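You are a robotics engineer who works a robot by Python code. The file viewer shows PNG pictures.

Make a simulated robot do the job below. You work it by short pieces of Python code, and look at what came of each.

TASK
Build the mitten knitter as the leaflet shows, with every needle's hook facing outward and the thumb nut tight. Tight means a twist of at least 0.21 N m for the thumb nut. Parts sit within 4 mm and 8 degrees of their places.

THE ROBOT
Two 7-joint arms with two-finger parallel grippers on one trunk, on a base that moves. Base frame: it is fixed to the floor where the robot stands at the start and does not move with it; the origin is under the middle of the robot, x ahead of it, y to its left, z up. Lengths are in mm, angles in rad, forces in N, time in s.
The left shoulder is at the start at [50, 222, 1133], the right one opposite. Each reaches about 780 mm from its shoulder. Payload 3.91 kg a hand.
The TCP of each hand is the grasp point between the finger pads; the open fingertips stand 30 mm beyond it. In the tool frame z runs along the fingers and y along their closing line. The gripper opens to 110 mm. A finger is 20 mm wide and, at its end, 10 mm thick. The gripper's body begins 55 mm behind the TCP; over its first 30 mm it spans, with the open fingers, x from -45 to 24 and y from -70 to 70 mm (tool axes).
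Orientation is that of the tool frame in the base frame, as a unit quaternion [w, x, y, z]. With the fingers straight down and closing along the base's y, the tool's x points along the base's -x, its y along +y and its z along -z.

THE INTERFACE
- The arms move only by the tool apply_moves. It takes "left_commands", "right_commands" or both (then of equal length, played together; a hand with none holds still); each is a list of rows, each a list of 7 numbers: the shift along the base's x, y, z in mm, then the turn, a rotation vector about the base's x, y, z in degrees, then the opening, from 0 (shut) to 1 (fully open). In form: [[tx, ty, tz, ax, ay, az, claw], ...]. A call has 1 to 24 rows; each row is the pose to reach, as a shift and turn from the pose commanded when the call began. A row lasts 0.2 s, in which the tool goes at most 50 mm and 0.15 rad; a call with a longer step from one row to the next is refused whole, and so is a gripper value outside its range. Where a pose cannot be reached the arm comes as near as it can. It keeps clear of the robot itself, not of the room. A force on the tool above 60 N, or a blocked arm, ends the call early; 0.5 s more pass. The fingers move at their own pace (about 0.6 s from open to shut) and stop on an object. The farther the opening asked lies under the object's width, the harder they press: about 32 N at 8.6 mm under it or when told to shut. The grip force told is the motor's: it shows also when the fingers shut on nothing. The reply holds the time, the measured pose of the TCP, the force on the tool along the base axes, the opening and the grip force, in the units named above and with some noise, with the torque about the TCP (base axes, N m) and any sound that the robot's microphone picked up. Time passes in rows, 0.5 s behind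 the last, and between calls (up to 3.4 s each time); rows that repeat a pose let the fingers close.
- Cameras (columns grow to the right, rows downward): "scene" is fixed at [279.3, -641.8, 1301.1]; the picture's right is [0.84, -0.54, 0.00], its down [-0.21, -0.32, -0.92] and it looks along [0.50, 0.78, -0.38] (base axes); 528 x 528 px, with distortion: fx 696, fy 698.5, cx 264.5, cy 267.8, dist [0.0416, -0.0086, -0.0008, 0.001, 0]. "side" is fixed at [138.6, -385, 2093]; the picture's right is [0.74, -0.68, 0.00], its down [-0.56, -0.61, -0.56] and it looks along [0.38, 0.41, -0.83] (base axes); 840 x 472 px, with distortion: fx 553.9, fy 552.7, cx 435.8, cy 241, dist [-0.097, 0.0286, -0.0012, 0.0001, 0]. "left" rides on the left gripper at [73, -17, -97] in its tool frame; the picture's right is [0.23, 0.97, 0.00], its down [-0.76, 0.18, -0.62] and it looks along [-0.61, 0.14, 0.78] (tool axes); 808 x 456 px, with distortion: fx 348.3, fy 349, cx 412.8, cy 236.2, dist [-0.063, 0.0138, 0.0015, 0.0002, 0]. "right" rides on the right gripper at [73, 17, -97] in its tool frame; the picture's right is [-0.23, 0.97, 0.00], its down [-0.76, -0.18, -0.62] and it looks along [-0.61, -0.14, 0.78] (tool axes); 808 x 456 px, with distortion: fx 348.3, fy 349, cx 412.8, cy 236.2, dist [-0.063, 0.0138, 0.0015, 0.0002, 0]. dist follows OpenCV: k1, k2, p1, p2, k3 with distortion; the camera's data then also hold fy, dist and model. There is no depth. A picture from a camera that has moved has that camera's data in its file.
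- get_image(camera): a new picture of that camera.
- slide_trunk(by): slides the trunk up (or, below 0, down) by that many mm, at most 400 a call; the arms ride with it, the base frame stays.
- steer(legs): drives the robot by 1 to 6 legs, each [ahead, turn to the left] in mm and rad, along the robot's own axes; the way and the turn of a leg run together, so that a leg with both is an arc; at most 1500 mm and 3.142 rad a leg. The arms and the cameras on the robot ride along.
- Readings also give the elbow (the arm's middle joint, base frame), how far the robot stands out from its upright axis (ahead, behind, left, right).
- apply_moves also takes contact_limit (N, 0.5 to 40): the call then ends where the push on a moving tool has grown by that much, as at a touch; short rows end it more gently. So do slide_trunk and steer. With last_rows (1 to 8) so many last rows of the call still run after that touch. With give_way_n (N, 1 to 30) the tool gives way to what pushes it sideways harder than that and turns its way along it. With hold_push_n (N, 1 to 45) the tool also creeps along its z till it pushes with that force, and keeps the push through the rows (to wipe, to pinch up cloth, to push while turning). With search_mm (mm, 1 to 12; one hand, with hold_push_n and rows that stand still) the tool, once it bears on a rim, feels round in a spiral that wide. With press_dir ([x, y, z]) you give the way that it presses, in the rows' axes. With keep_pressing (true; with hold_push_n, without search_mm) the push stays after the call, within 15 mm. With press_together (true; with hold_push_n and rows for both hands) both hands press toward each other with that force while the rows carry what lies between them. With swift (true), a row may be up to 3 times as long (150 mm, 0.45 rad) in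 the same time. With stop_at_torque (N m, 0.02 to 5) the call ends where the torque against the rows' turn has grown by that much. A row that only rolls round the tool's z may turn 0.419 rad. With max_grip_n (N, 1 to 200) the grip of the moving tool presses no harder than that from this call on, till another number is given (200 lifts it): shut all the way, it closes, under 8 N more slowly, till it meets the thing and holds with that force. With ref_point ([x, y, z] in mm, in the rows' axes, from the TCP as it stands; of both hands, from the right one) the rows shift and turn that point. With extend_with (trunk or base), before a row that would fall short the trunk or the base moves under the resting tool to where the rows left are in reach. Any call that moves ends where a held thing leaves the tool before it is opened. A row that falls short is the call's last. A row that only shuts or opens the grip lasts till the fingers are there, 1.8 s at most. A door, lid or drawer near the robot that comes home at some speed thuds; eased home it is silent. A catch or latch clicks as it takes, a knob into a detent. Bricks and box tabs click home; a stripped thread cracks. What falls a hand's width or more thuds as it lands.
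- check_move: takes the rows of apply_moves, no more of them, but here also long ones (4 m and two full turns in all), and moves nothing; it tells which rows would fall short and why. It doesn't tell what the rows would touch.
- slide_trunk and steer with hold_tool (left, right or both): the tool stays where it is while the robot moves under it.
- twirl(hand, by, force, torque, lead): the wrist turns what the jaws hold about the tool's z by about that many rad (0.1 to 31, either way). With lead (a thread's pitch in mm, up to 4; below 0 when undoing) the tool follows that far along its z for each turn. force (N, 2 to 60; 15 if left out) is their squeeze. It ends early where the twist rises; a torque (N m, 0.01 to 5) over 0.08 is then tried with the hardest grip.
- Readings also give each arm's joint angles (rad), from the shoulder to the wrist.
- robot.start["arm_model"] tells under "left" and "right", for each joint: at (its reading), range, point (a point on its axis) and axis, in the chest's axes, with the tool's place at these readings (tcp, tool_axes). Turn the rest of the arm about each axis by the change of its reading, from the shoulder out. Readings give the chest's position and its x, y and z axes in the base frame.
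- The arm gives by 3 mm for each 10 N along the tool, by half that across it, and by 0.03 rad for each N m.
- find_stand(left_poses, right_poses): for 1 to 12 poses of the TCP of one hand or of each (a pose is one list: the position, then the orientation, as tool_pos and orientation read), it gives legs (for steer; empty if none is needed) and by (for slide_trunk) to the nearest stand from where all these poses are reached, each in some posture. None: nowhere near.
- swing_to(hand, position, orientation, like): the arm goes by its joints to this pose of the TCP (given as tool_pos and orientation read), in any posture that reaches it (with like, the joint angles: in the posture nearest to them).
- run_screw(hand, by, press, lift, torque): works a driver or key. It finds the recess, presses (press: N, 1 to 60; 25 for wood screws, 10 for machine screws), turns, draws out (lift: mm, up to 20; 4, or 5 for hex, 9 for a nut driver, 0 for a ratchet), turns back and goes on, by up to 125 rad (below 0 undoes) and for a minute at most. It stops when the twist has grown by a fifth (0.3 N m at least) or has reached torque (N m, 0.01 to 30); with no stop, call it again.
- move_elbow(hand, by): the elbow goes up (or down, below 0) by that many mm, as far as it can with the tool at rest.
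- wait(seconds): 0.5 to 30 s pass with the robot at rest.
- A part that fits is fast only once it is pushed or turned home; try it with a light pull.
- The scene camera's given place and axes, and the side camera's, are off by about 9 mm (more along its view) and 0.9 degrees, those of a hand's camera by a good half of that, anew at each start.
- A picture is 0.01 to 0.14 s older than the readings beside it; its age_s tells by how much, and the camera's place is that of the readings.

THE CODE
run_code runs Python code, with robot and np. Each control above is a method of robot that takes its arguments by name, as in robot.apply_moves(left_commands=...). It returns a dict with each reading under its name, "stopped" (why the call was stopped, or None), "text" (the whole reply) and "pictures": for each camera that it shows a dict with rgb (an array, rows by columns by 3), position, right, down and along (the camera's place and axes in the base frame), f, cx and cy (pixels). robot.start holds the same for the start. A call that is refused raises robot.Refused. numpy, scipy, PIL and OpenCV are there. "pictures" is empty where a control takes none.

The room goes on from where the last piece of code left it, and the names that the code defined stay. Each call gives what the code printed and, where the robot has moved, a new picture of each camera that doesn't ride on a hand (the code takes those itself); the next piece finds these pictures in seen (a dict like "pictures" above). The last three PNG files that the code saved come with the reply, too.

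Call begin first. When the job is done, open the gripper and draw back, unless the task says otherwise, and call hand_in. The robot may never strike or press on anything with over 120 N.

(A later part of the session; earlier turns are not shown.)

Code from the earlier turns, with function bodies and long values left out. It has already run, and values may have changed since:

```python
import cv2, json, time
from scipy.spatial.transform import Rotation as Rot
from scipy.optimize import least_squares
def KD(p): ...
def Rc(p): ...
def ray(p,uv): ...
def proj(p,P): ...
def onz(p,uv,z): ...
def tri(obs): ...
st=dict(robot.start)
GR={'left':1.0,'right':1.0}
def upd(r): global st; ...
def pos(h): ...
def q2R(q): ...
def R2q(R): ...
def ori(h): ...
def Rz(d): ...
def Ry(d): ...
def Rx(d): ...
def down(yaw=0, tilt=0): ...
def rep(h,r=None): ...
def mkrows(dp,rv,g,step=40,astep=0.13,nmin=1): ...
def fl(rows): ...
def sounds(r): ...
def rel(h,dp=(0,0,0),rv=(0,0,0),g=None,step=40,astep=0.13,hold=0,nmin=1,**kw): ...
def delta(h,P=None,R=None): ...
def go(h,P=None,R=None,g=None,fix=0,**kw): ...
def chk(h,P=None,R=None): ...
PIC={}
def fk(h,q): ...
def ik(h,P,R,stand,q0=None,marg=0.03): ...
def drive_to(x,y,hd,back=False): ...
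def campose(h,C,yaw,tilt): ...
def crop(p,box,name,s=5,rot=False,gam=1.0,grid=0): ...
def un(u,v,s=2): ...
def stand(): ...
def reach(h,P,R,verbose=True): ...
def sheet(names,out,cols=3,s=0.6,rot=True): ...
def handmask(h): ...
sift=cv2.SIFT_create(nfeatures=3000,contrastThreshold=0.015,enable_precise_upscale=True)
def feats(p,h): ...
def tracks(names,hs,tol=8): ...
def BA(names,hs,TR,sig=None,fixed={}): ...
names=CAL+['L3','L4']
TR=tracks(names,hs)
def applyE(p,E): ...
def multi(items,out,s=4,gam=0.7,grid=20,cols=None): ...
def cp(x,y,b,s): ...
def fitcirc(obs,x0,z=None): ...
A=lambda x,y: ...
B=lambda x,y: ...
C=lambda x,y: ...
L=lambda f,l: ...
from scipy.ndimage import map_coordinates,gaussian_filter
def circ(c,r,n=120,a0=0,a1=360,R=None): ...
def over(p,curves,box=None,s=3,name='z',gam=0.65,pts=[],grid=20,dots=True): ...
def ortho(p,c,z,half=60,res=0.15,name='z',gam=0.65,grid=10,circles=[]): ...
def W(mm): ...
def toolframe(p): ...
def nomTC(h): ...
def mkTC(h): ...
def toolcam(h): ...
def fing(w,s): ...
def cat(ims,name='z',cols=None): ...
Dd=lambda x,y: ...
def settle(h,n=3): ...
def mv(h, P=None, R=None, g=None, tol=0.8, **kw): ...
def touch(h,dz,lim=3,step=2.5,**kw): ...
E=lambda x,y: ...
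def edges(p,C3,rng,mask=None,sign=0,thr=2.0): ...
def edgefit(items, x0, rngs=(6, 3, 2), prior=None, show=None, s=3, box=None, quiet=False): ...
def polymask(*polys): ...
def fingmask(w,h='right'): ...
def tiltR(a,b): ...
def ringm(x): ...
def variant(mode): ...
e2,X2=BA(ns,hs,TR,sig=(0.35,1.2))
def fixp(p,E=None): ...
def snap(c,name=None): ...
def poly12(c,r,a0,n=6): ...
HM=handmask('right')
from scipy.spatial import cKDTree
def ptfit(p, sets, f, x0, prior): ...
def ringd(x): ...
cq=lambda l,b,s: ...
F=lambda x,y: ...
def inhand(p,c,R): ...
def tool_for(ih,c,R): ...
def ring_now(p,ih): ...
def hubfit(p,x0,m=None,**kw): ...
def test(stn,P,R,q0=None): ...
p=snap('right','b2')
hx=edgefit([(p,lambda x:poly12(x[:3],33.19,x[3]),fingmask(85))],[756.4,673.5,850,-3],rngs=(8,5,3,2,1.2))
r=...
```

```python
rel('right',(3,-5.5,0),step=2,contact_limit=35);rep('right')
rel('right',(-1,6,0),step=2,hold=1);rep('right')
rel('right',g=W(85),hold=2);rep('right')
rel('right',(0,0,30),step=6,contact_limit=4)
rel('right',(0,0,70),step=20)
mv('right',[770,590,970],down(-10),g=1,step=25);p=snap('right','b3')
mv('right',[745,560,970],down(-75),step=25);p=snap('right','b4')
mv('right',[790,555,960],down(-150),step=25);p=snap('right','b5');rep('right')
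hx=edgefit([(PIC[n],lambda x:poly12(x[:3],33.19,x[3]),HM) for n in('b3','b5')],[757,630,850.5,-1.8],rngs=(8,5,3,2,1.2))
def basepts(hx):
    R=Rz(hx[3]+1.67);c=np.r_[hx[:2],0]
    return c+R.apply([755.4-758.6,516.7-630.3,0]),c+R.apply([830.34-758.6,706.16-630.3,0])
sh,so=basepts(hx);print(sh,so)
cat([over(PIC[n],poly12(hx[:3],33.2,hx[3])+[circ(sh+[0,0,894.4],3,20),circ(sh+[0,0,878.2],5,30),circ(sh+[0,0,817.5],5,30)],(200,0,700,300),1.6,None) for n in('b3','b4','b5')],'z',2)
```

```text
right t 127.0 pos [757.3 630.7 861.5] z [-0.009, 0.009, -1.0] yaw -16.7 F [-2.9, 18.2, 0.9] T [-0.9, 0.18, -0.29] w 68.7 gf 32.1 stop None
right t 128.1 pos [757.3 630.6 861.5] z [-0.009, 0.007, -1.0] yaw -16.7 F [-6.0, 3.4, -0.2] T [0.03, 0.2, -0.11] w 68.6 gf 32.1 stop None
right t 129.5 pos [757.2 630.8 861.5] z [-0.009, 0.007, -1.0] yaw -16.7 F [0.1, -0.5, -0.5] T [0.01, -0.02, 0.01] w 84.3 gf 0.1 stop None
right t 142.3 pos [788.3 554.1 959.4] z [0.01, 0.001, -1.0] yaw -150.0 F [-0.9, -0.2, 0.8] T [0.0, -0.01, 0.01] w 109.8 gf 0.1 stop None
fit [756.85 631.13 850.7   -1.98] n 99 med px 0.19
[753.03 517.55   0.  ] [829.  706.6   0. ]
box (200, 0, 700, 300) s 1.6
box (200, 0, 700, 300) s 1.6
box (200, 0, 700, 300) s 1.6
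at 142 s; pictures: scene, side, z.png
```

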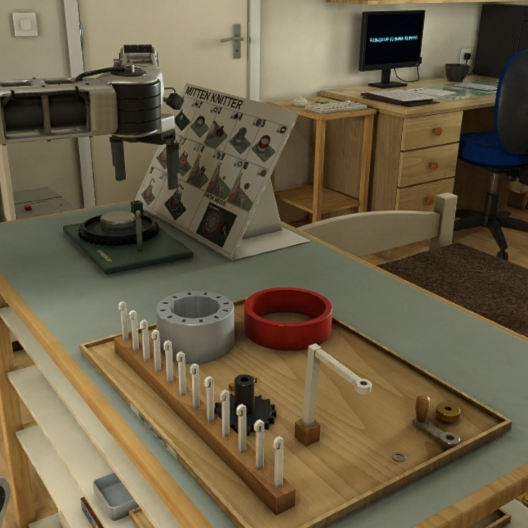

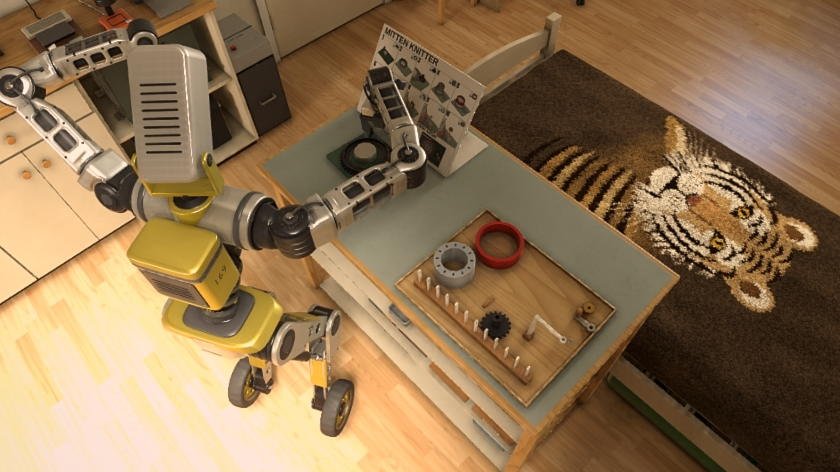

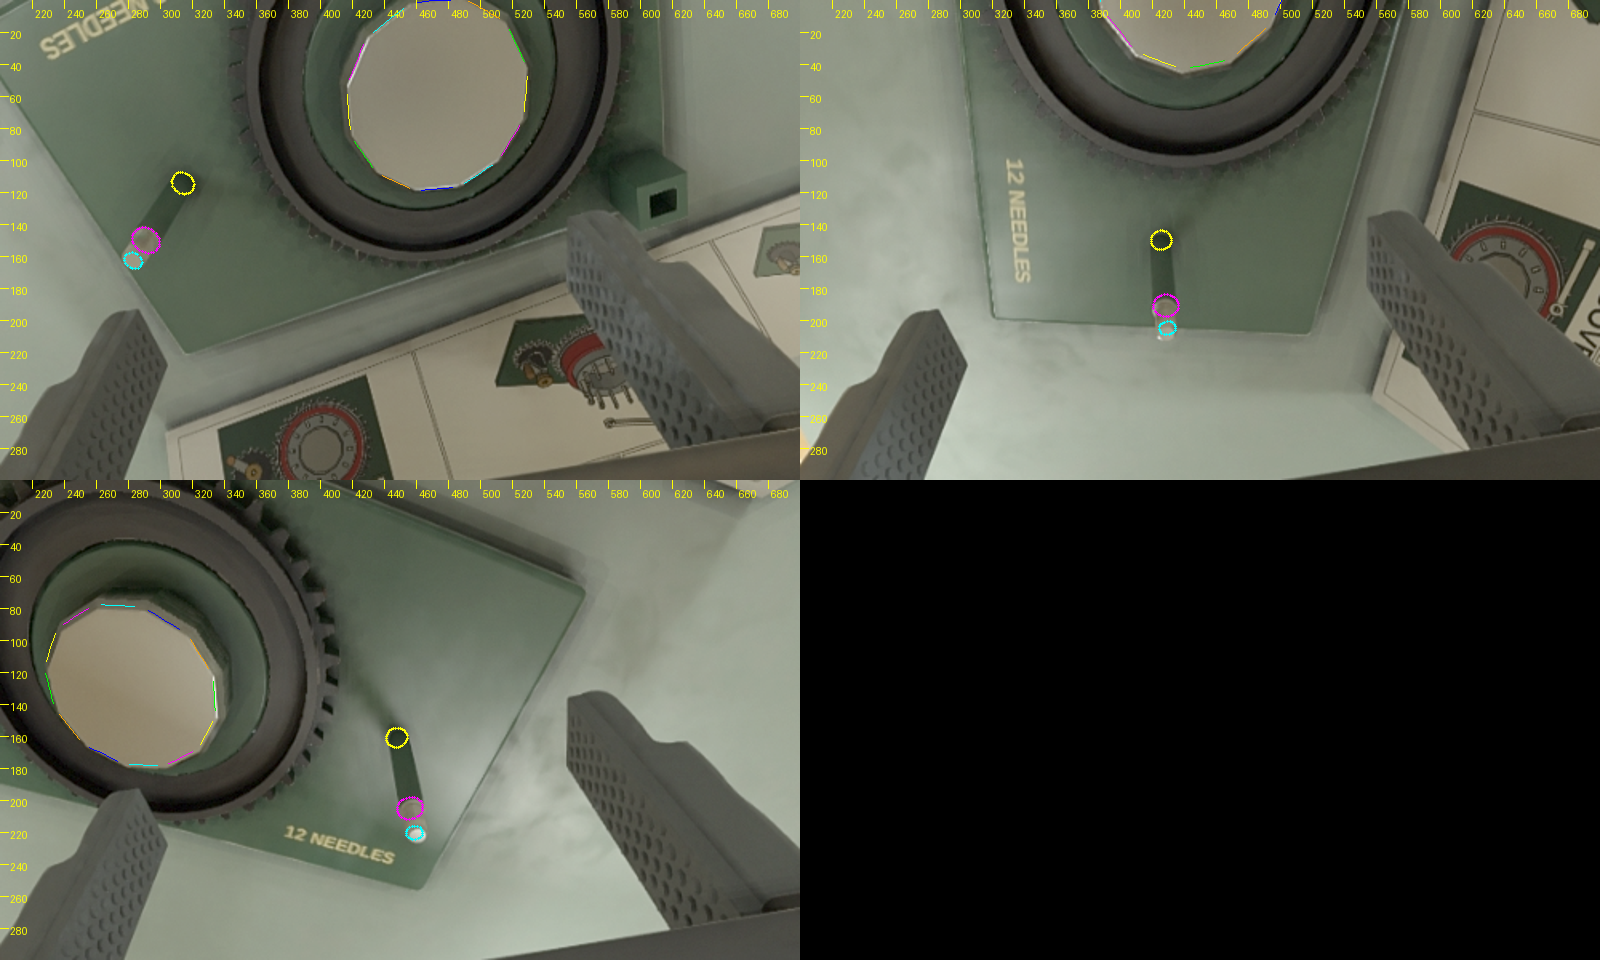

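```python
HUB=hx.copy()
def yaw_of(h):
    m=ori(h).as_matrix();return np.degrees(np.arctan2(-m[0,1],m[1,1]))
YAW={'right':yaw_of('right')}
def travel(P,yaw,zs=1020,g=None,via=None,step=35,h='right',tilt=0,final=True):
    # up, across (turning the given way, yaw is unwrapped), then down
    P=np.array(P,float);y0=YAW[h]+((yaw_of(h)-YAW[h]+180)%360-180)
    if pos(h)[2]<zs-3: 
        r=rel(h,(0,0,zs-pos(h)[2]),step=step,hold=1)
        if r['stopped']:return r
    p0=pos(h);R0=ori(h);pts=[p0]+([np.r_[v,zs] for v in via] if via else [])+[np.r_[P[:2],zs]]
    Ls=np.r_[0,np.cumsum([np.linalg.norm(b-a) for a,b in zip(pts,pts[1:])])]
    n=max(1,int(np.ceil(Ls[-1]/step)),int(np.ceil(abs(yaw-y0)/7)),int(np.ceil(abs(tilt)/4)))
    E0=(down(y0).inv()*R0).as_rotvec();E1=(down(yaw).inv()*down(yaw,tilt)).as_rotvec()
    if g is not None:GR[h]=g
    wp=[(np.array([np.interp(t*Ls[-1],Ls,[q[k] for q in pts]) for k in range(3)]),down(y0+(yaw-y0)*t)*Rot.from_rotvec(E0*(1-t)+E1*t)) for t in np.arange(1,n+1)/n]
    base=(p0,R0)
    for i in range(0,n,20):
        ch=wp[i:i+20];rows=[[*(a-base[0]),*np.degrees((b*base[1].inv()).as_rotvec()),GR[h]] for a,b in ch]
        t=robot.check_move(**{h+'_commands':fl(rows)})['text']
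        if not t.startswith('every'):print('TRAVEL refused:',t[:400]);raise RuntimeError('reach')
        r=upd(robot.apply_moves(**{h+'_commands':fl(rows+[rows[-1]]*2)}));sounds(r);base=ch[-1]
        if r['stopped']:raise RuntimeError(r['stopped'])
    YAW[h]=yaw
    if final:r=go(h,P,down(yaw,tilt),step=min(step,25),hold=3)
    return r
travel([655,-20,985],-90,via=[(700,300)],g=W(44));rep('right');print(st['right_joint angles'],st['right_elbow'])
p=snap('right','p0');crop(p,(0,0,808,456),'z',2,False,0.8,20)
```

```text
right t 148.4 pos [655.5 -19.6 985.2] z [-0.001, 0.001, -1.0] yaw -90.2 F [-0.4, -0.2, 0.6] T [0.0, 0.03, -0.01] w 43.7 gf 0.0 stop None
[1.389, 2.169, -1.379, 1.531, -1.468, 1.616, -1.644] [369.8, 21.6, 1162.5]
at 148 s; pictures: scene, side, z.png
```

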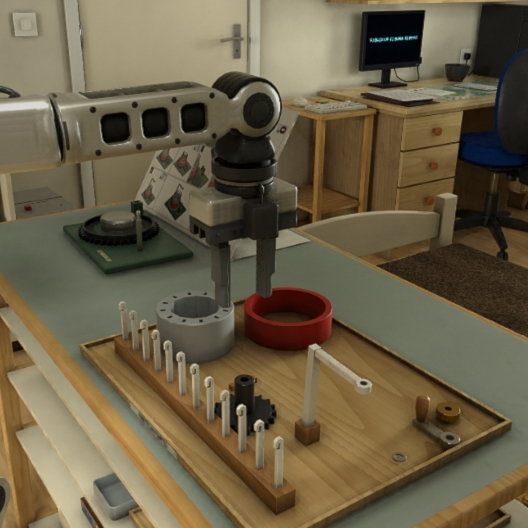

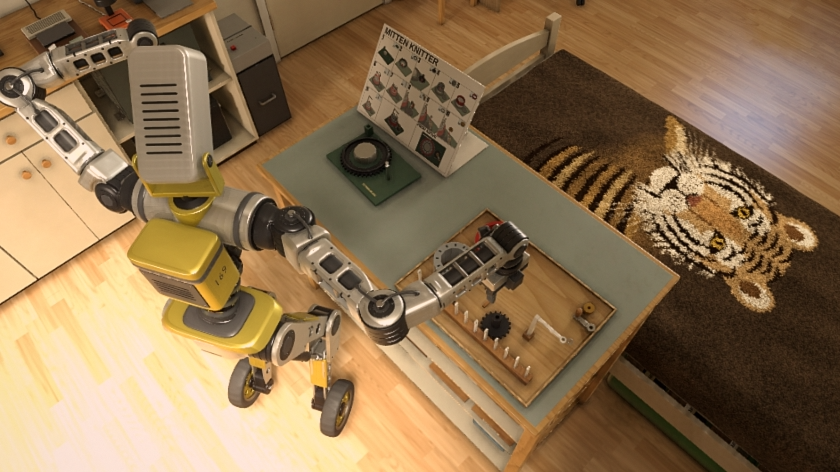

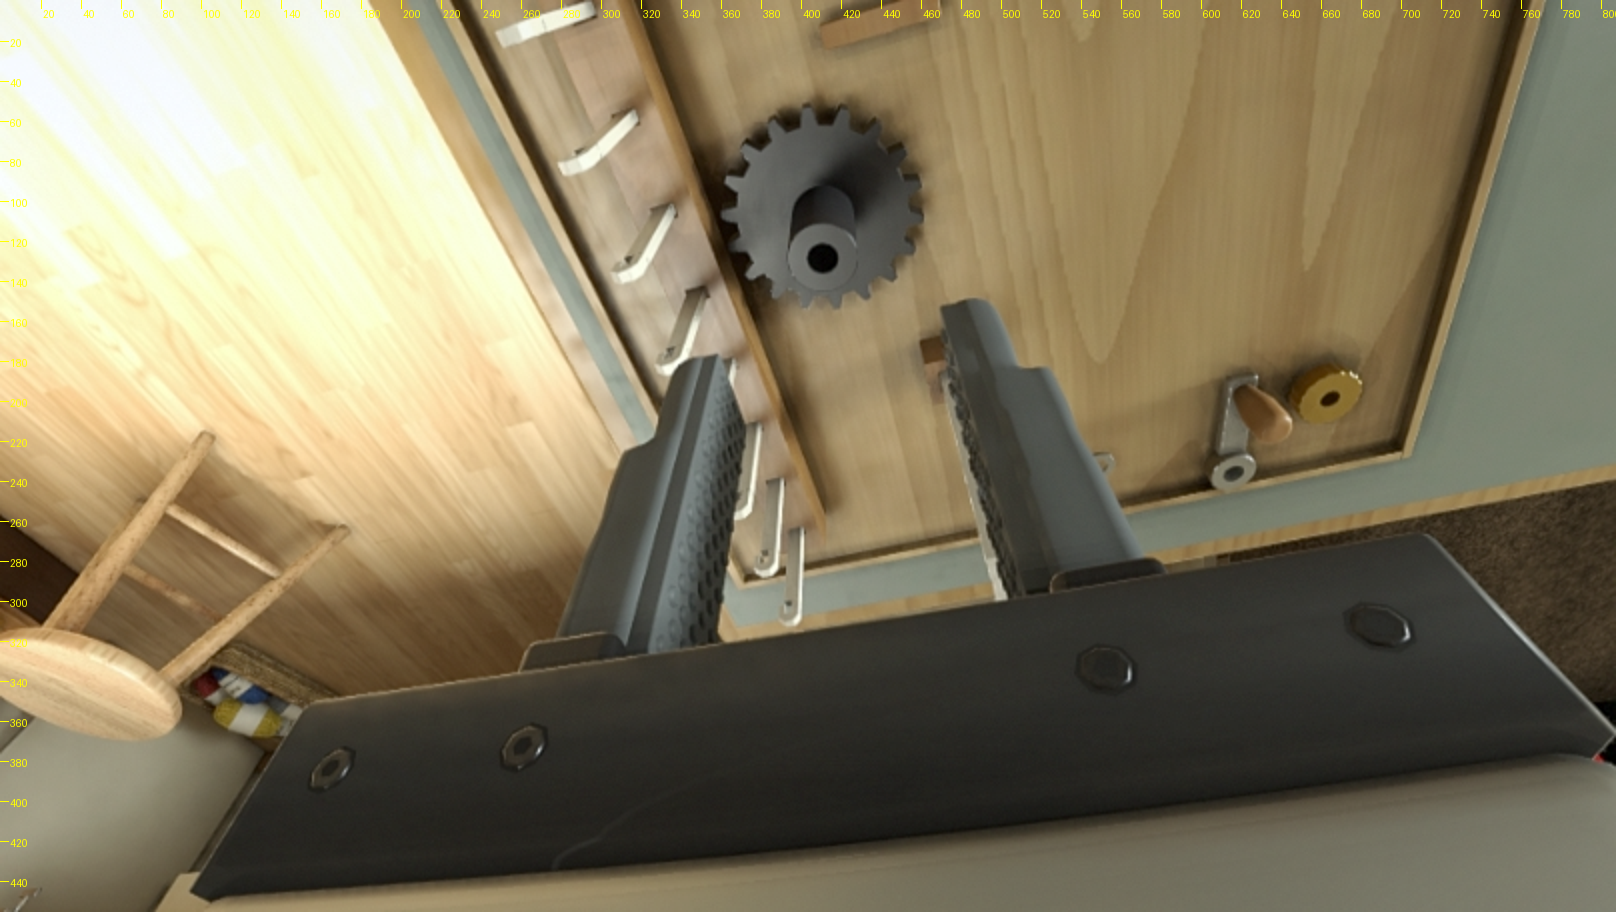

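```python
G=lambda x,y:(PIC['p0'],cp(x,y,(0,0),2))
print('needle12 top',tri([B(62,725),G(790,622)]),'n11',tri([B(60,627),G(766,573)]),'foot12',tri([B(243,610),G(796,530)]))
px=edgefit([(p,lambda x:[circ(x[:3],11.95,60),circ(x[:3],x[3],30)],None)],[649.3,-31.6,860.2,5.4],rngs=(4,2,1.5),prior=[9,9,.5,1])
def polar(p,c,z,r,n=1440):
    uv=proj(p,circ([c[0],c[1],z],r,n+1)[:-1]);a=p['rgb'].astype(float)
    return np.stack([map_coordinates(a[...,k],[uv[:,1],uv[:,0]],order=1) for k in range(3)],1)
v=polar(p,px,817,37.5).sum(1);f=np.fft.rfft(v-v.mean());k=10+np.argmax(abs(f[10:50]));print('teeth',k,'tooth angle',(np.degrees(-np.angle(-f[k]))/k)%(360/k))
v=polar(PIC['t2'],[806.4,-39.4],815,77).sum(1);f=np.fft.rfft(v-v.mean());k=20+np.argmax(abs(f[20:60]));print('ring teeth',k)
go('right',[px[0],px[1],905],down(-90),step=15,hold=3);rep('right')
p=snap('right','p1');px=edgefit([(p,lambda x:[circ(x[:3],11.95,60),circ(x[:3],x[3],30)],fingmask(44))],px,rngs=(5,3,1.5),prior=[9,9,.5,1])
over(p,[circ(px[:3],11.95,60),circ(px[:3],px[3],30),circ([px[0],px[1],817],40)],(250,0,600,300),3)
print(toolframe(p)[0])
```

```text
needle12 top (array([ 603.09, -166.37,  894.57]), [0.7, 0.7]) n11 (array([ 601.42, -136.4 ,  893.74]), [0.85, 0.85]) foot12 (array([ 603.13, -171.3 ,  834.66]), [0.23, 0.23])
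fit [649.21 -36.42 848.14   5.24] n 88 med px 0.2
teeth 19 tooth angle 16.732273671731843
ring teeth 37
right t 150.3 pos [649.1 -36.8 906.3] z [-0.001, 0.001, -1.0] yaw -90.2 F [0.1, 0.1, -0.5] T [-0.01, 0.03, 0.0] w 43.7 gf 0.1 stop None
fit [649.6  -33.97 858.79   5.18] n 82 med px 0.15
box (250, 0, 600, 300) s 3
[648.9  -36.46 905.85]
at 150 s; pictures: scene, side, z.png
```

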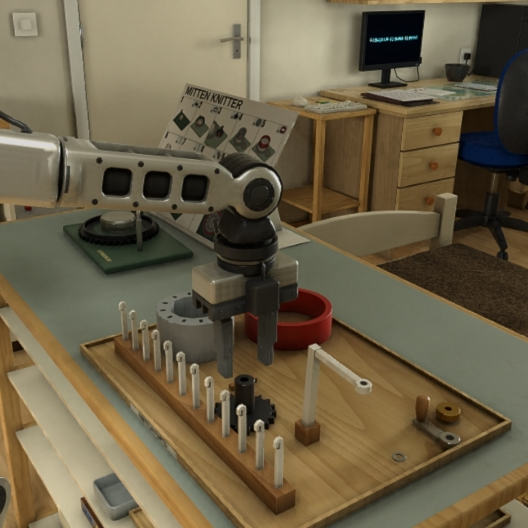

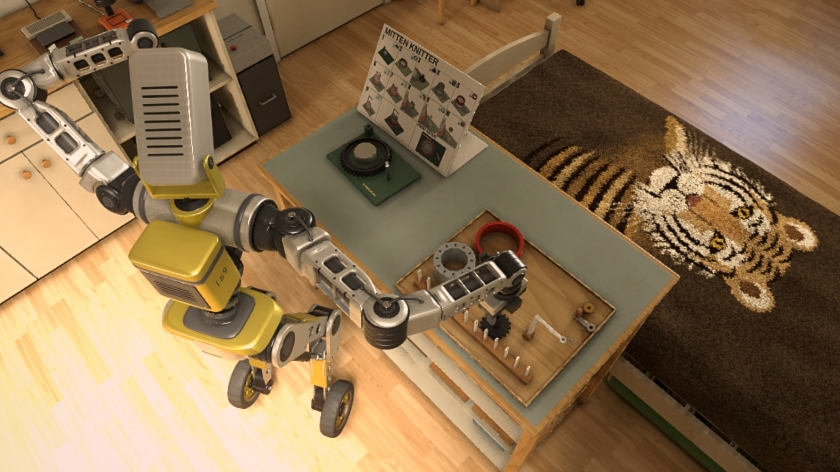

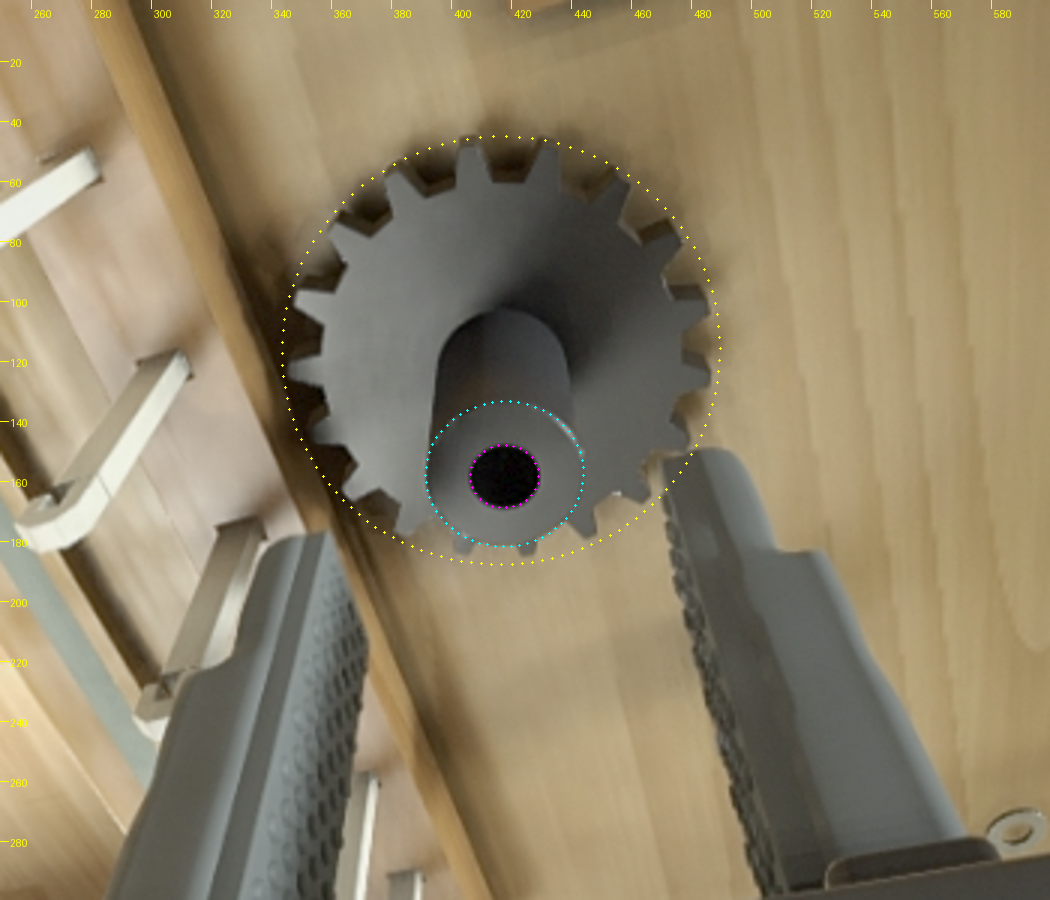

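```python
px=edgefit([(p,lambda x:[circ([x[0],x[1],860.2],x[3],60),circ([x[0],x[1],860.2],x[2],30)],fingmask(44))],[649.6,-33,5.2,11.9],rngs=(3,1.5))
t=toolframe(p)[0]
rel('right',(px[0]-t[0],px[1]-t[1],0),g=W(33),hold=2)
r=rel('right',(0,0,866-t[2]),step=5,contact_limit=4);rep('right')
p=snap('right','p2');a=crop(p,(300,0,560,300),None,3,False,0.7,20)
if not r['stopped']:
    rel('right',g=0,hold=2);rep('right')
    rel('right',(0,0,10),step=4,hold=1);rep('right')
    rel('right',(5,0,100),step=10,hold=2,contact_limit=6);rep('right')
p=snap('right','p3');cat([a,crop(p,(300,0,560,300),None,3,False,0.7,20)])
```

```text
fit [649.73 -33.3    5.13  11.84] n 83 med px 0.16
right t 153.0 pos [650.8 -34.2 865. ] z [-0.001, 0.001, -1.0] yaw -90.2 F [-0.6, 0.6, -0.4] T [-0.01, -0.02, 0.0] w 33.1 gf 0.0 stop None
right t 154.0 pos [650.8 -34.1 865.1] z [-0.001, 0.001, -1.0] yaw -90.2 F [0.6, 0.2, 0.7] T [-0.02, 0.0, 0.0] w 22.6 gf 32.0 stop None
right t 155.0 pos [650.  -35.4 874.8] z [-0.001, 0.001, -1.0] yaw -90.2 F [0.1, -0.1, -0.4] T [-0.02, 0.0, 0.04] w 22.6 gf 31.9 stop None
right t 159.5 pos [656.1 -35.9 973.8] z [-0.001, 0.001, -1.0] yaw -90.2 F [0.3, 0.4, -0.8] T [-0.01, -0.01, -0.02] w 22.6 gf 31.7 stop None
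at 160 s; pictures: scene, side, z.png
```

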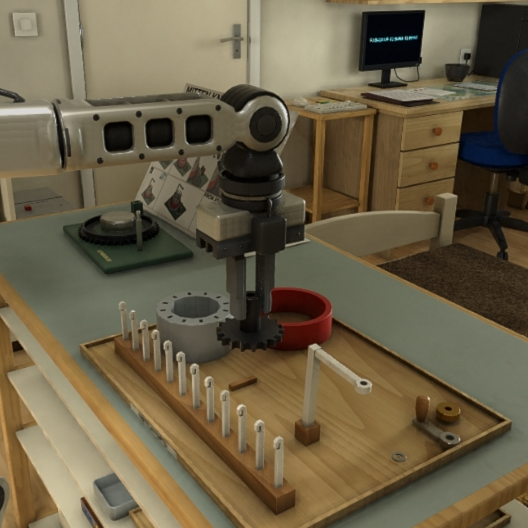

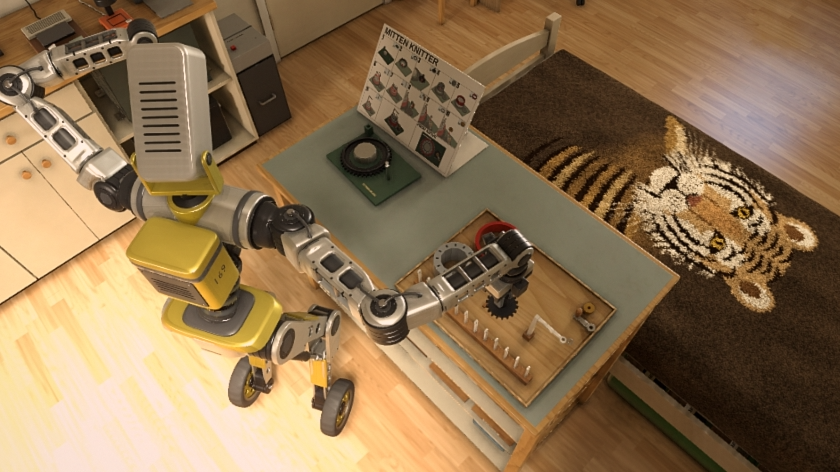

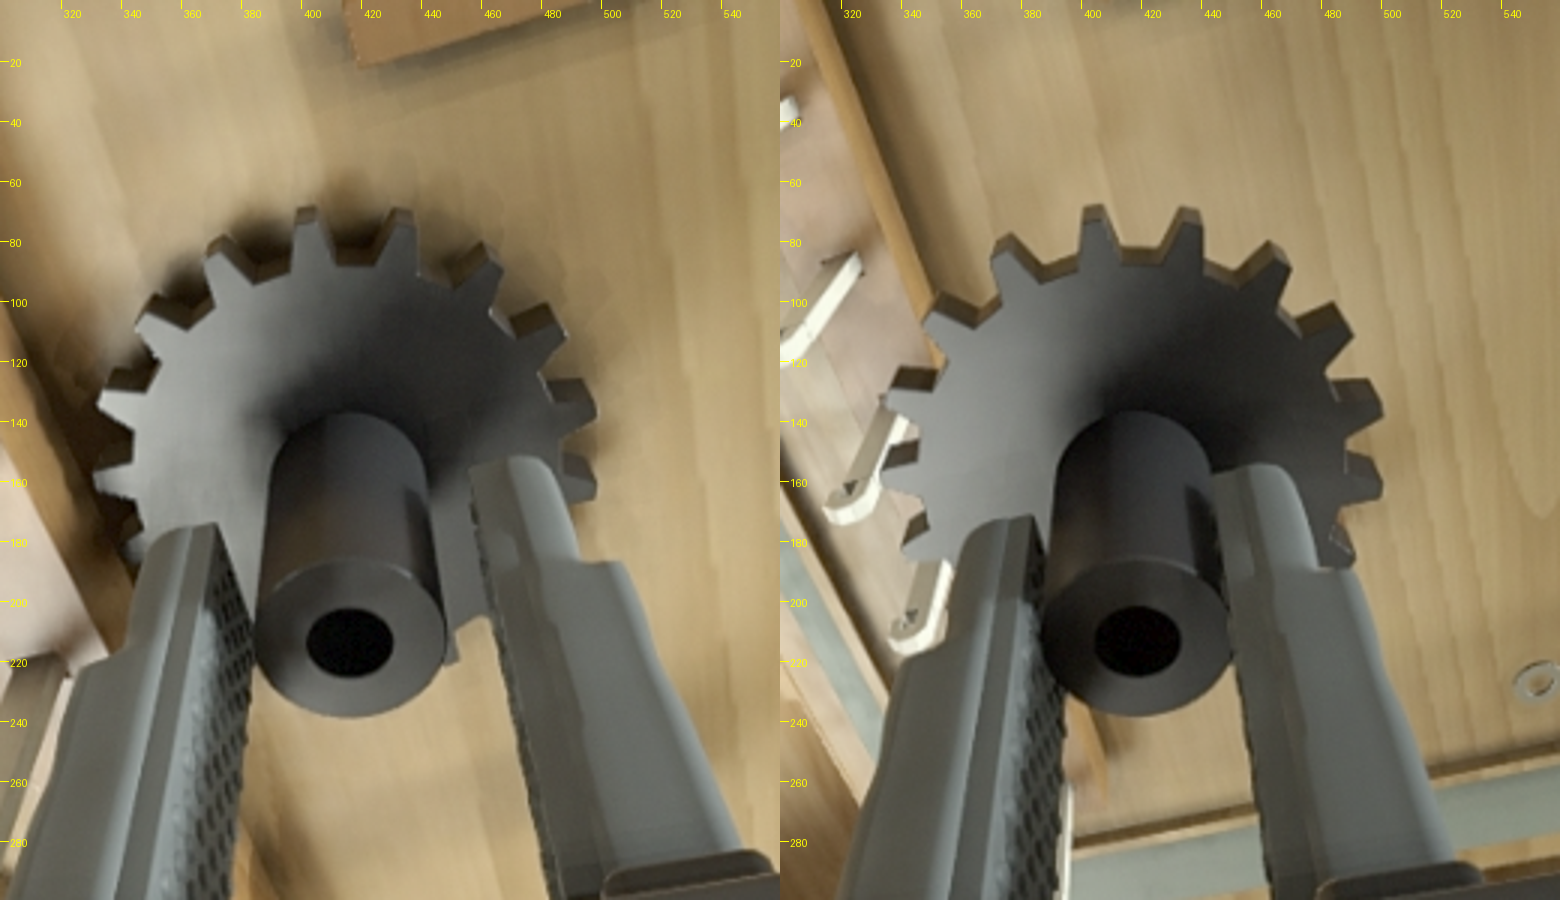

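```python
# feature map of the leaflet from the calibration views
def buildmap():
    F=[feats(PIC[n],'right') for n in names];P3=[];DS=[]
    trees=[cKDTree(f[1]) for f in F]
    for X,(x0,t) in zip(X2,TR):
        if X[0]<870:continue
        er=[np.linalg.norm(((lambda Q:Q[:2]/Q[2])(Rc(PIC[names[i]])@(X-PIC[names[i]]['position']))-nn))*348 for i,nn in t]
        if max(er)>0.7:continue
        for i,nn in t:P3.append(X);DS.append(F[i][2][trees[i].query(nn)[1]])
    return np.array(P3),np.array(DS,np.float32)
MP,MD=buildmap();c=MP.mean(0);u,s,vt=np.linalg.svd(MP-c,full_matrices=False);LN=vt[2];LC=c;print(len(MP),c,LN,np.std((MP-c)@LN))
for k in range(2):
    ok=abs((MP-LC)@LN)<1.0;LC=MP[ok].mean(0);LN=np.linalg.svd(MP[ok]-LC,full_matrices=False)[2][2]
MP=MP[ok];MD=MD[ok];print(len(MP),LC,LN,np.std((MP-LC)@LN))
def pnp(p,mask=None,apply=True,sig=(0.5,1.5),quiet=False,tol=5):
    g=cv2.cvtColor(p['rgb'],cv2.COLOR_RGB2GRAY);g=cv2.resize(g,None,fx=2,fy=2,interpolation=cv2.INTER_CUBIC)
    k,d=sift.detectAndCompute(g,None if mask is None else cv2.resize(mask,None,fx=2,fy=2,interpolation=cv2.INTER_NEAREST))
    uv=(np.array([x.pt for x in k])+0.5)/2-0.5
    front=(MP-p['position'])@p['along']>50;idx=np.where(front)[0];pu=proj(p,MP[idx]);T=cKDTree(pu);M=[]
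    for i,nb in enumerate(T.query_ball_point(uv,tol)):
        if nb:
            ds=np.linalg.norm(MD[idx[nb]]-d[i],axis=1);j=ds.argmin()
            if ds[j]<270:M.append((idx[nb[j]],i))
    if len(M)<12:print('pnp: few',len(M));return None
    M=np.array(M);c0=np.array(p['position']);r0=Rc(p)
    def cam(e):
        r=r0@Rot.from_rotvec(e[3:]/1000).as_matrix().T;return {**p,'position':c0+e[:3],'right':r[0],'down':r[1],'along':r[2]}
    e=np.zeros(6);w=np.ones(len(M));pr=np.r_[[sig[0]]*3,[sig[1]]*3]
    for sc in (3,1.5,0.7,0.4,0.4):
        r=np.linalg.norm(proj(cam(e),MP[M[:,0]])-uv[M[:,1]],axis=1);w=1/np.sqrt(1+(r/sc)**2)
        e=least_squares(lambda e:np.r_[((proj(cam(e),MP[M[:,0]])-uv[M[:,1]])*w[:,None]).ravel(),0.35*e/pr],e).x
    if not quiet:print('pnp n',int((r<0.7).sum()),'/',len(M),'med',np.median(r).round(2),'shift',e[:3],'mrad',e[3:])
    if apply:q=cam(e);p.update({k:q[k] for k in('position','right','down','along')})
    return e
for n in('b2','b3','b4','r5','b1'):pnp(PIC[n])
travel([753,500,985],-45,via=[(720,300)]);rep('right')
p=snap('right','p4');pnp(p);crop(p,(0,0,808,456),'z',2,False,0.7,20)
```

```text
2468 [928.46 606.63 886.5 ] [ 0.87  0.03 -0.5 ] 0.5878718003506448
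2362 [928.15 606.18 885.91] [ 0.86  0.04 -0.5 ] 0.32572096994307215
pnp n 60 / 68 med 0.32 shift [0.55 0.27 0.07] mrad [-0.69 -0.75  0.53]
pnp n 95 / 116 med 0.29 shift [-0.1  -0.6   0.26] mrad [-0.37 -0.05  0.44]
pnp n 66 / 90 med 0.42 shift [-0.25  0.58 -0.47] mrad [0.52 1.14 1.11]
pnp n 27 / 49 med 0.65 shift [-0.02  0.13  0.29] mrad [ 0.15 -0.62 -0.68]
pnp n 147 / 170 med 0.29 shift [-0.17  0.35  0.03] mrad [-0.39  0.13  0.74]
right t 165.6 pos [753.1 498.5 984. ] z [0.006, -0.007, -1.0] yaw -45.0 F [0.5, 0.8, -0.4] T [0.01, 0.02, 0.01] w 22.6 gf 32.2 stop None
pnp n 99 / 137 med 0.31 shift [ 0.12 -0.1  -0.1 ] mrad [ 0.19 -0.59  0.38]
at 166 s; pictures: scene, side, z.png
```

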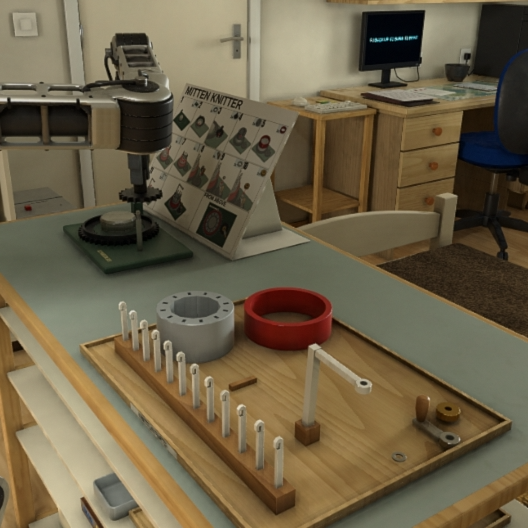

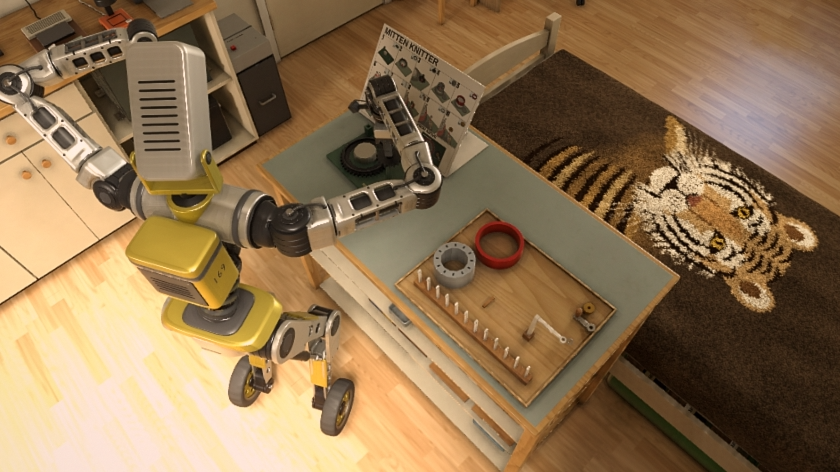

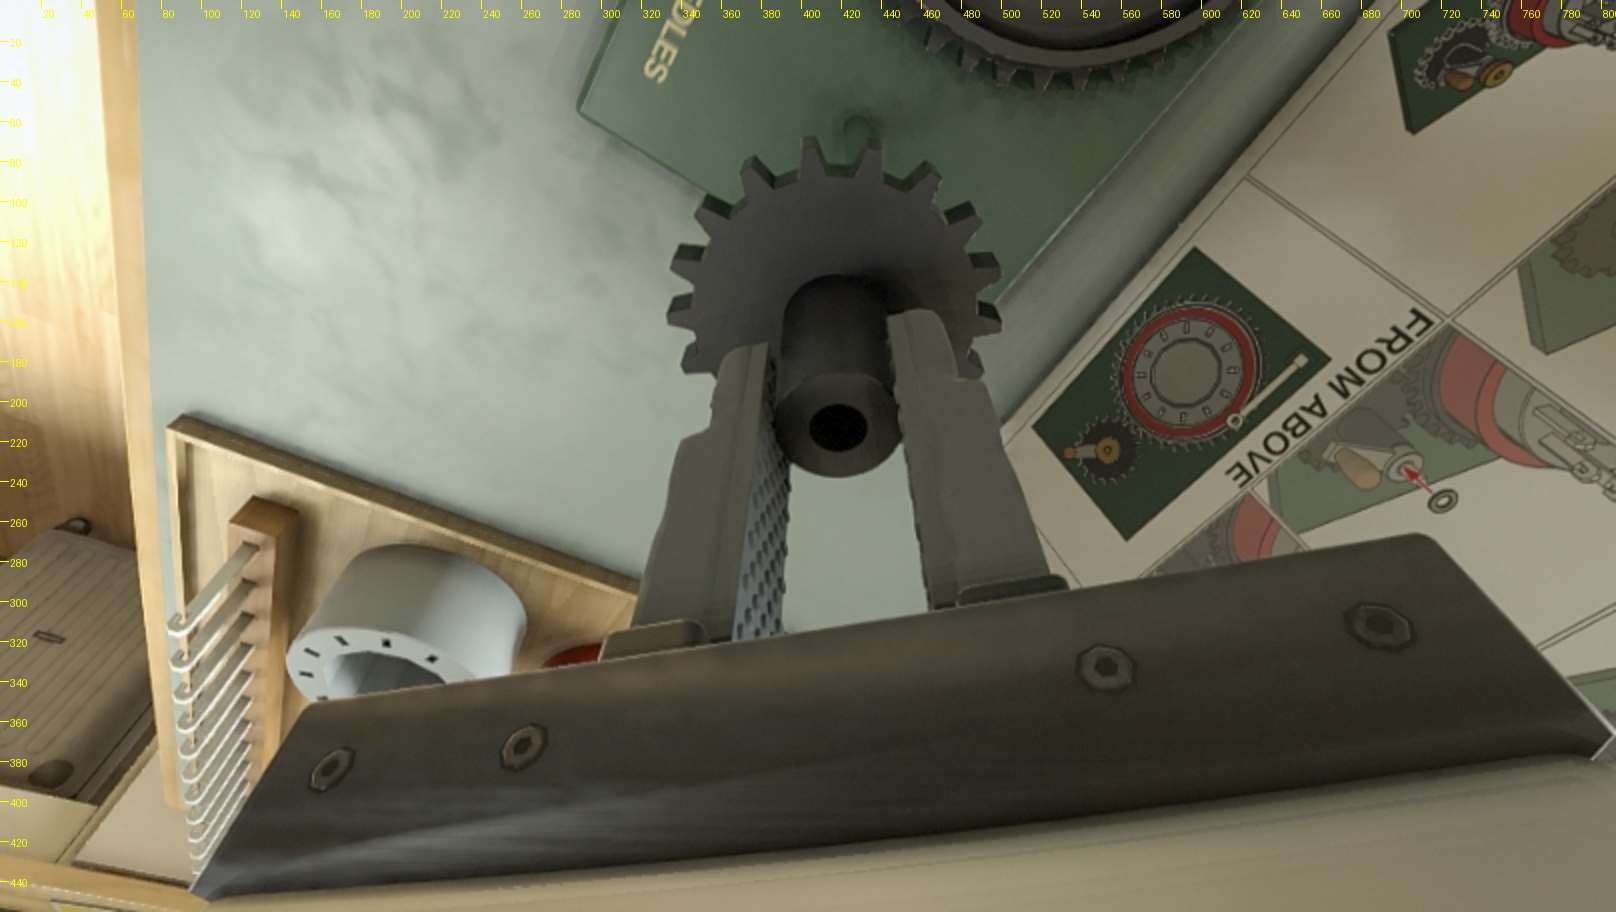

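```python
HUB=edgefit([(PIC[n],lambda x:poly12(x[:3],33.19,x[3]),HM) for n in('b3','b5')],HUB,rngs=(2,1.2))
sh,so=basepts(HUB);print(sh)
def sil(p,c,r,z0,z1,n=12):
    d=np.array(c[:2])-p['position'][:2];D=np.linalg.norm(d);d/=D;t=np.array([-d[1],d[0]]);k=r/D;out=[]
    for s in(1,-1):
        q=np.array(c[:2])+r*(s*t*np.sqrt(1-k*k)-d*k);out.append(np.c_[np.tile(q,(n,1)),np.linspace(z0,z1,n)])
    return out
its=[(PIC[n],(lambda x,p=PIC[n]:sil(p,x,x[2],832,872)+sil(p,x,x[3],882,890,6)),HM) for n in('b3','b4','b5')]
sx=edgefit(its,[sh[0],sh[1],5,4],rngs=(2,1.5))
def gear(c,n,r0,r1,a0,R=None,wt=0.16,wb=0.3):
    out=[]
    for k in range(n):
        for s in(1,-1):
            a=np.radians(a0+360/n*(k+s*np.linspace(wb,wt,5)[1:4]*1.0));r=np.linspace(r0,r1,5)[1:4];P=np.c_[r*np.cos(a),r*np.sin(a),0*a]
            out.append(np.array(c)+(P if R is None else R.apply(P)))
    return out
p2=PIC['p2'];m33=fingmask(33)
t2=edgefit([(p2,lambda x:[circ([x[0],x[1],860.2],11.84,60),circ([x[0],x[1],860.2],5.13,30)],m33)],[650,-33.5],rngs=(4,2,1.5))
print('in hand before closing',inhand(p2,[*t2,860.2],Rot.identity())[0])
a=ortho(p2,t2,817,45,0.12,None,circles=[circ([*t2,817],38.3),circ([*t2,817],31.5)])
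b=ortho(PIC['p4'],[755,555],826,45,0.12,None,circles=[circ(HUB[:3],80,360),circ(HUB[:3],74,360)])
cat([a,b])
```

```text
fit [756.6  630.28 851.6   -1.98] n 116 med px 0.29
[752.79 516.7    0.  ]
fit [752.73 516.54   4.88   3.84] n 103 med px 0.33
fit [649.93 -32.32] n 71 med px 0.29
in hand before closing [ 1.79 -0.71  4.91]
at 166 s; pictures: z.png
```

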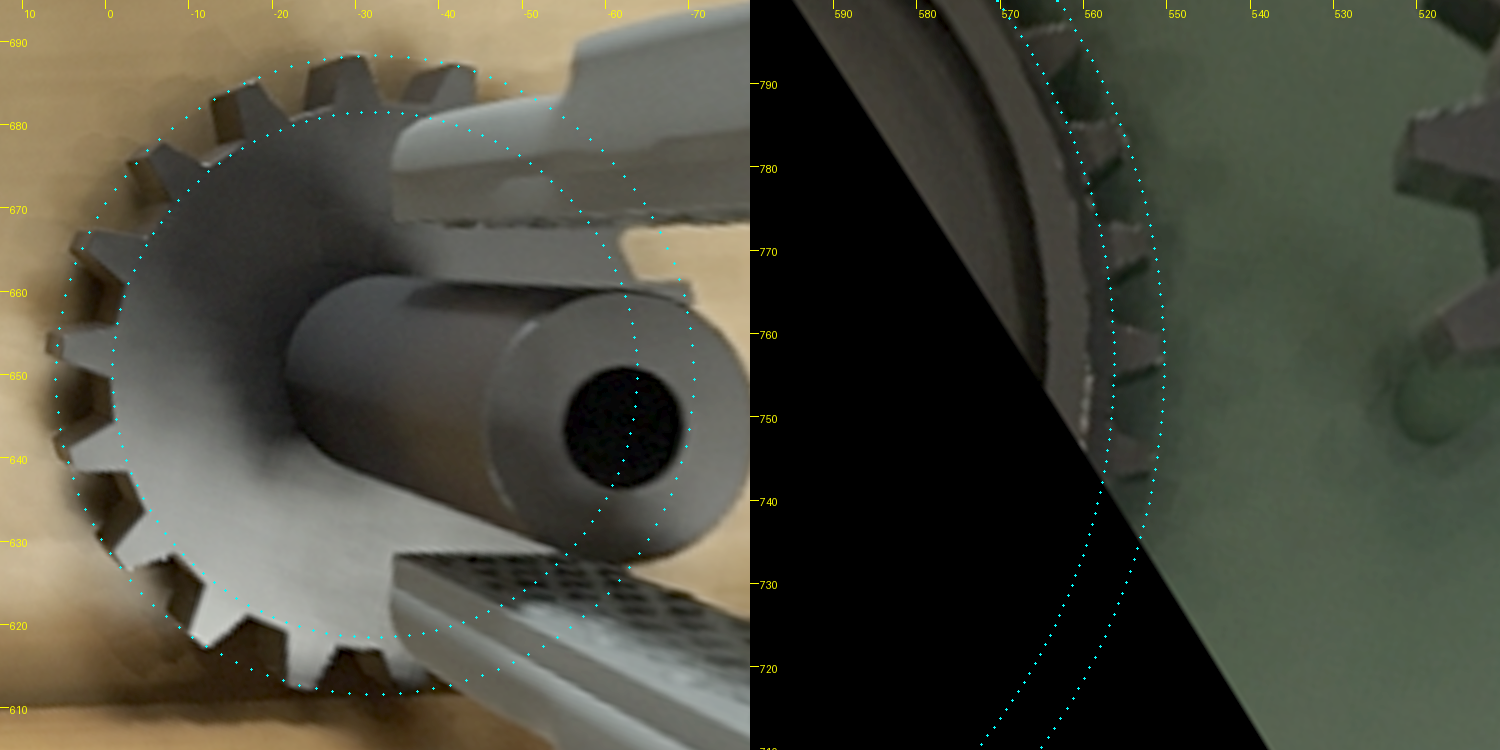

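```python
def tp(p): return {**{k:v for k,v in toolcam(p['h']).items()},'rgb':p['rgb']}
m22=fingmask(22.6)
for n in('p3','p4'):
    t3=edgefit([(tp(PIC[n]),lambda x:[circ([x[0],x[1],4.9],11.84,60),circ([x[0],x[1],4.9],5.13,30)],m22)],[1.8,0],rngs=(4,2,1.5))
SH=np.array([752.75,516.6])
ihp=np.r_[t3,4.9+53.5]   # bore's lower mouth in the tool frame
def servo(h,name,pt_tool,target,usepnp=True,**kw):
    p=snap(h,name)
    if usepnp:pnp(p)
    t,Rt=toolframe(p);cur=t+Rt.apply(pt_tool);d=np.array(target,float)-cur;print('point at',cur,'error',d,'axis',Rt.apply([0,0,1]).round(4).tolist())
    return d,Rt
R=down(-42.7);go('right',np.r_[SH,905]-R.apply(ihp),R,step=10,astep=0.03,hold=3,contact_limit=4);rep('right')
d,Rt=servo('right','p5',ihp,np.r_[SH,899])
rel('right',d,rv=(R*Rt.inv()).as_rotvec()*0,hold=2,step=3)
d,Rt=servo('right','p5',ihp,np.r_[SH,899])
p=PIC['p5'];over(p,sil(p,SH,5,817,850)+[circ([*SH,817.5],5,20)],(300,0,620,260),3)
```

```text
fit [1.54 0.15] n 57 med px 0.25
fit [1.53 0.15] n 61 med px 0.43
right t 167.4 pos [754.7 517.2 963.8] z [-0.003, 0.003, -1.0] yaw -42.8 F [0.2, -0.1, -0.8] T [0.01, -0.01, -0.01] w 22.6 gf 32.1 stop None
pnp n 111 / 142 med 0.29 shift [-0.3  -0.27 -0.08] mrad [ 0.64  0.38 -0.75]
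point at [753.21 518.28 905.03] error [-0.46 -1.68 -6.03] axis [-0.0023, 0.0038, -1.0]
pnp n 90 / 115 med 0.33 shift [0.01 0.28 0.4 ] mrad [ 0.27 -1.    0.07]
point at [753.2  515.71 899.52] error [-0.45  0.89 -0.52] axis [-0.0027, 0.0045, -1.0]
box (300, 0, 620, 260) s 3
at 169 s; pictures: scene, side, z.png
```

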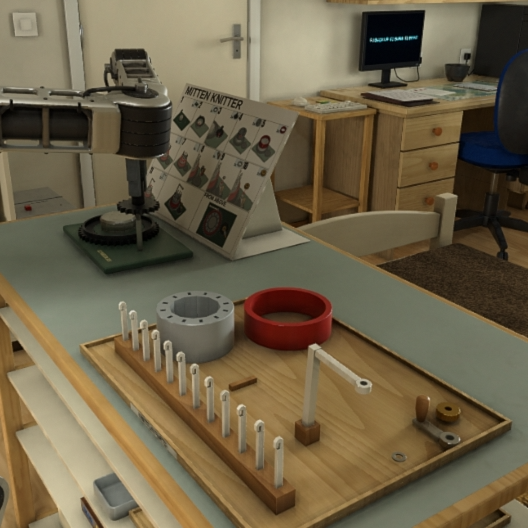

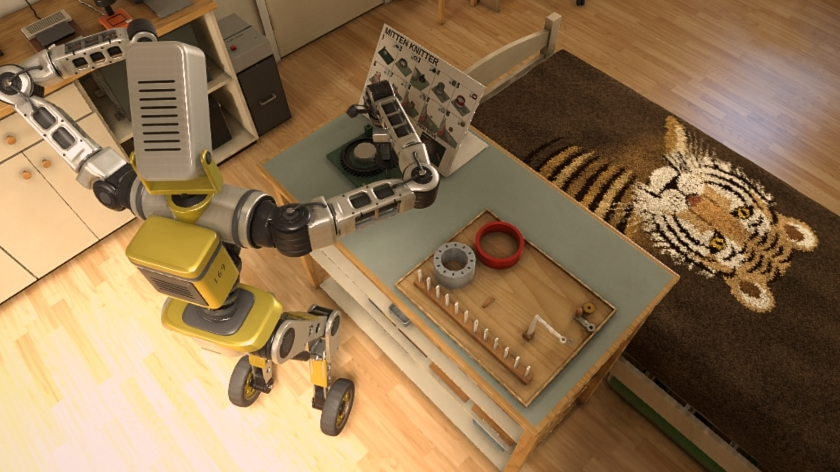

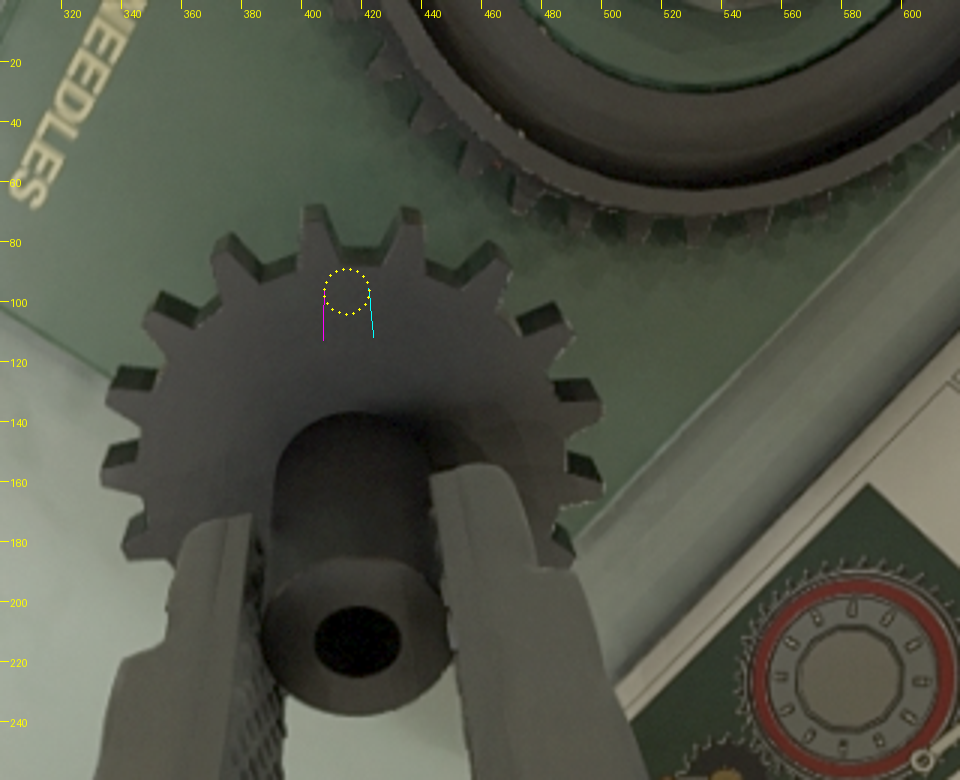

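```python
rel('right',(-0.4,0.6,0),hold=1)
d,Rt=servo('right','p5',ihp,np.r_[SH,899])
r=touch('right',-30,3,2);rep('right')
d,Rt=servo('right','p5',ihp,np.r_[SH,870])
```

```text
pnp n 79 / 108 med 0.32 shift [ 0.18 -0.11 -0.14] mrad [-0.19 -0.35  0.2 ]
point at [752.39 516.18 899.2 ] error [ 0.36  0.42 -0.2 ] axis [-0.002, 0.0043, -1.0]
right t 172.3 pos [753.1 514.5 927.8] z [-0.002, 0.005, -1.0] yaw -42.8 F [-0.5, 1.3, 0.2] T [0.1, -0.02, 0.01] w 22.6 gf 32.2 stop None
pnp n 29 / 39 med 0.4 shift [ 0.22  0.18 -0.25] mrad [1.65 0.1  0.12]
point at [751.84 516.87 869.45] error [ 0.91 -0.27  0.55] axis [-0.0017, 0.0053, -1.0]
at 172 s; pictures: scene, side
```

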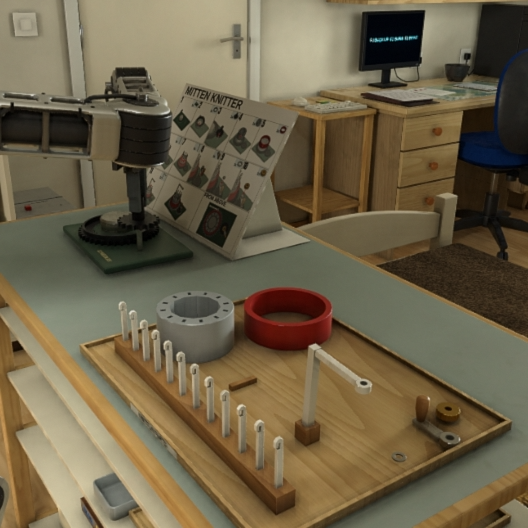

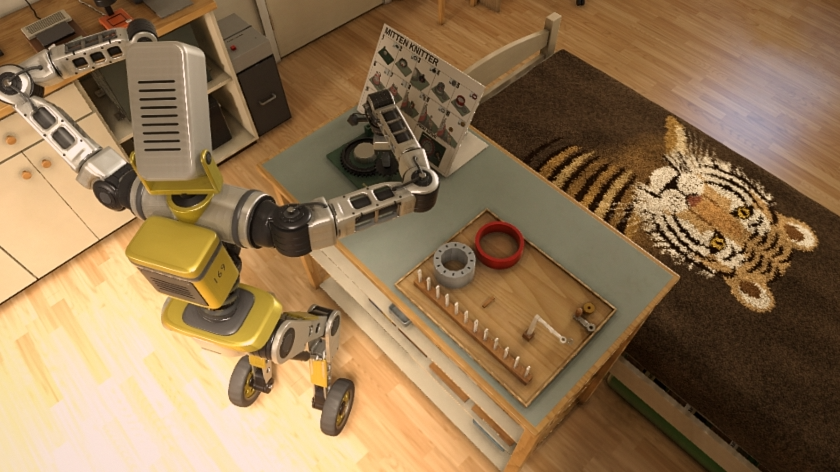

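```python
r=touch('right',-39,4,3);rep('right')
p=snap('right','p6');crop(p,(300,0,620,260),'z',3.5,False,0.55,20)
```

```text
right t 175.3 pos [752.6 516.  889.6] z [-0.003, 0.003, -1.0] yaw -42.8 F [-0.2, 1.5, -1.1] T [0.03, 0.03, 0.04] w 22.6 gf 31.6 stop None
at 175 s; pictures: scene, side, z.png
```

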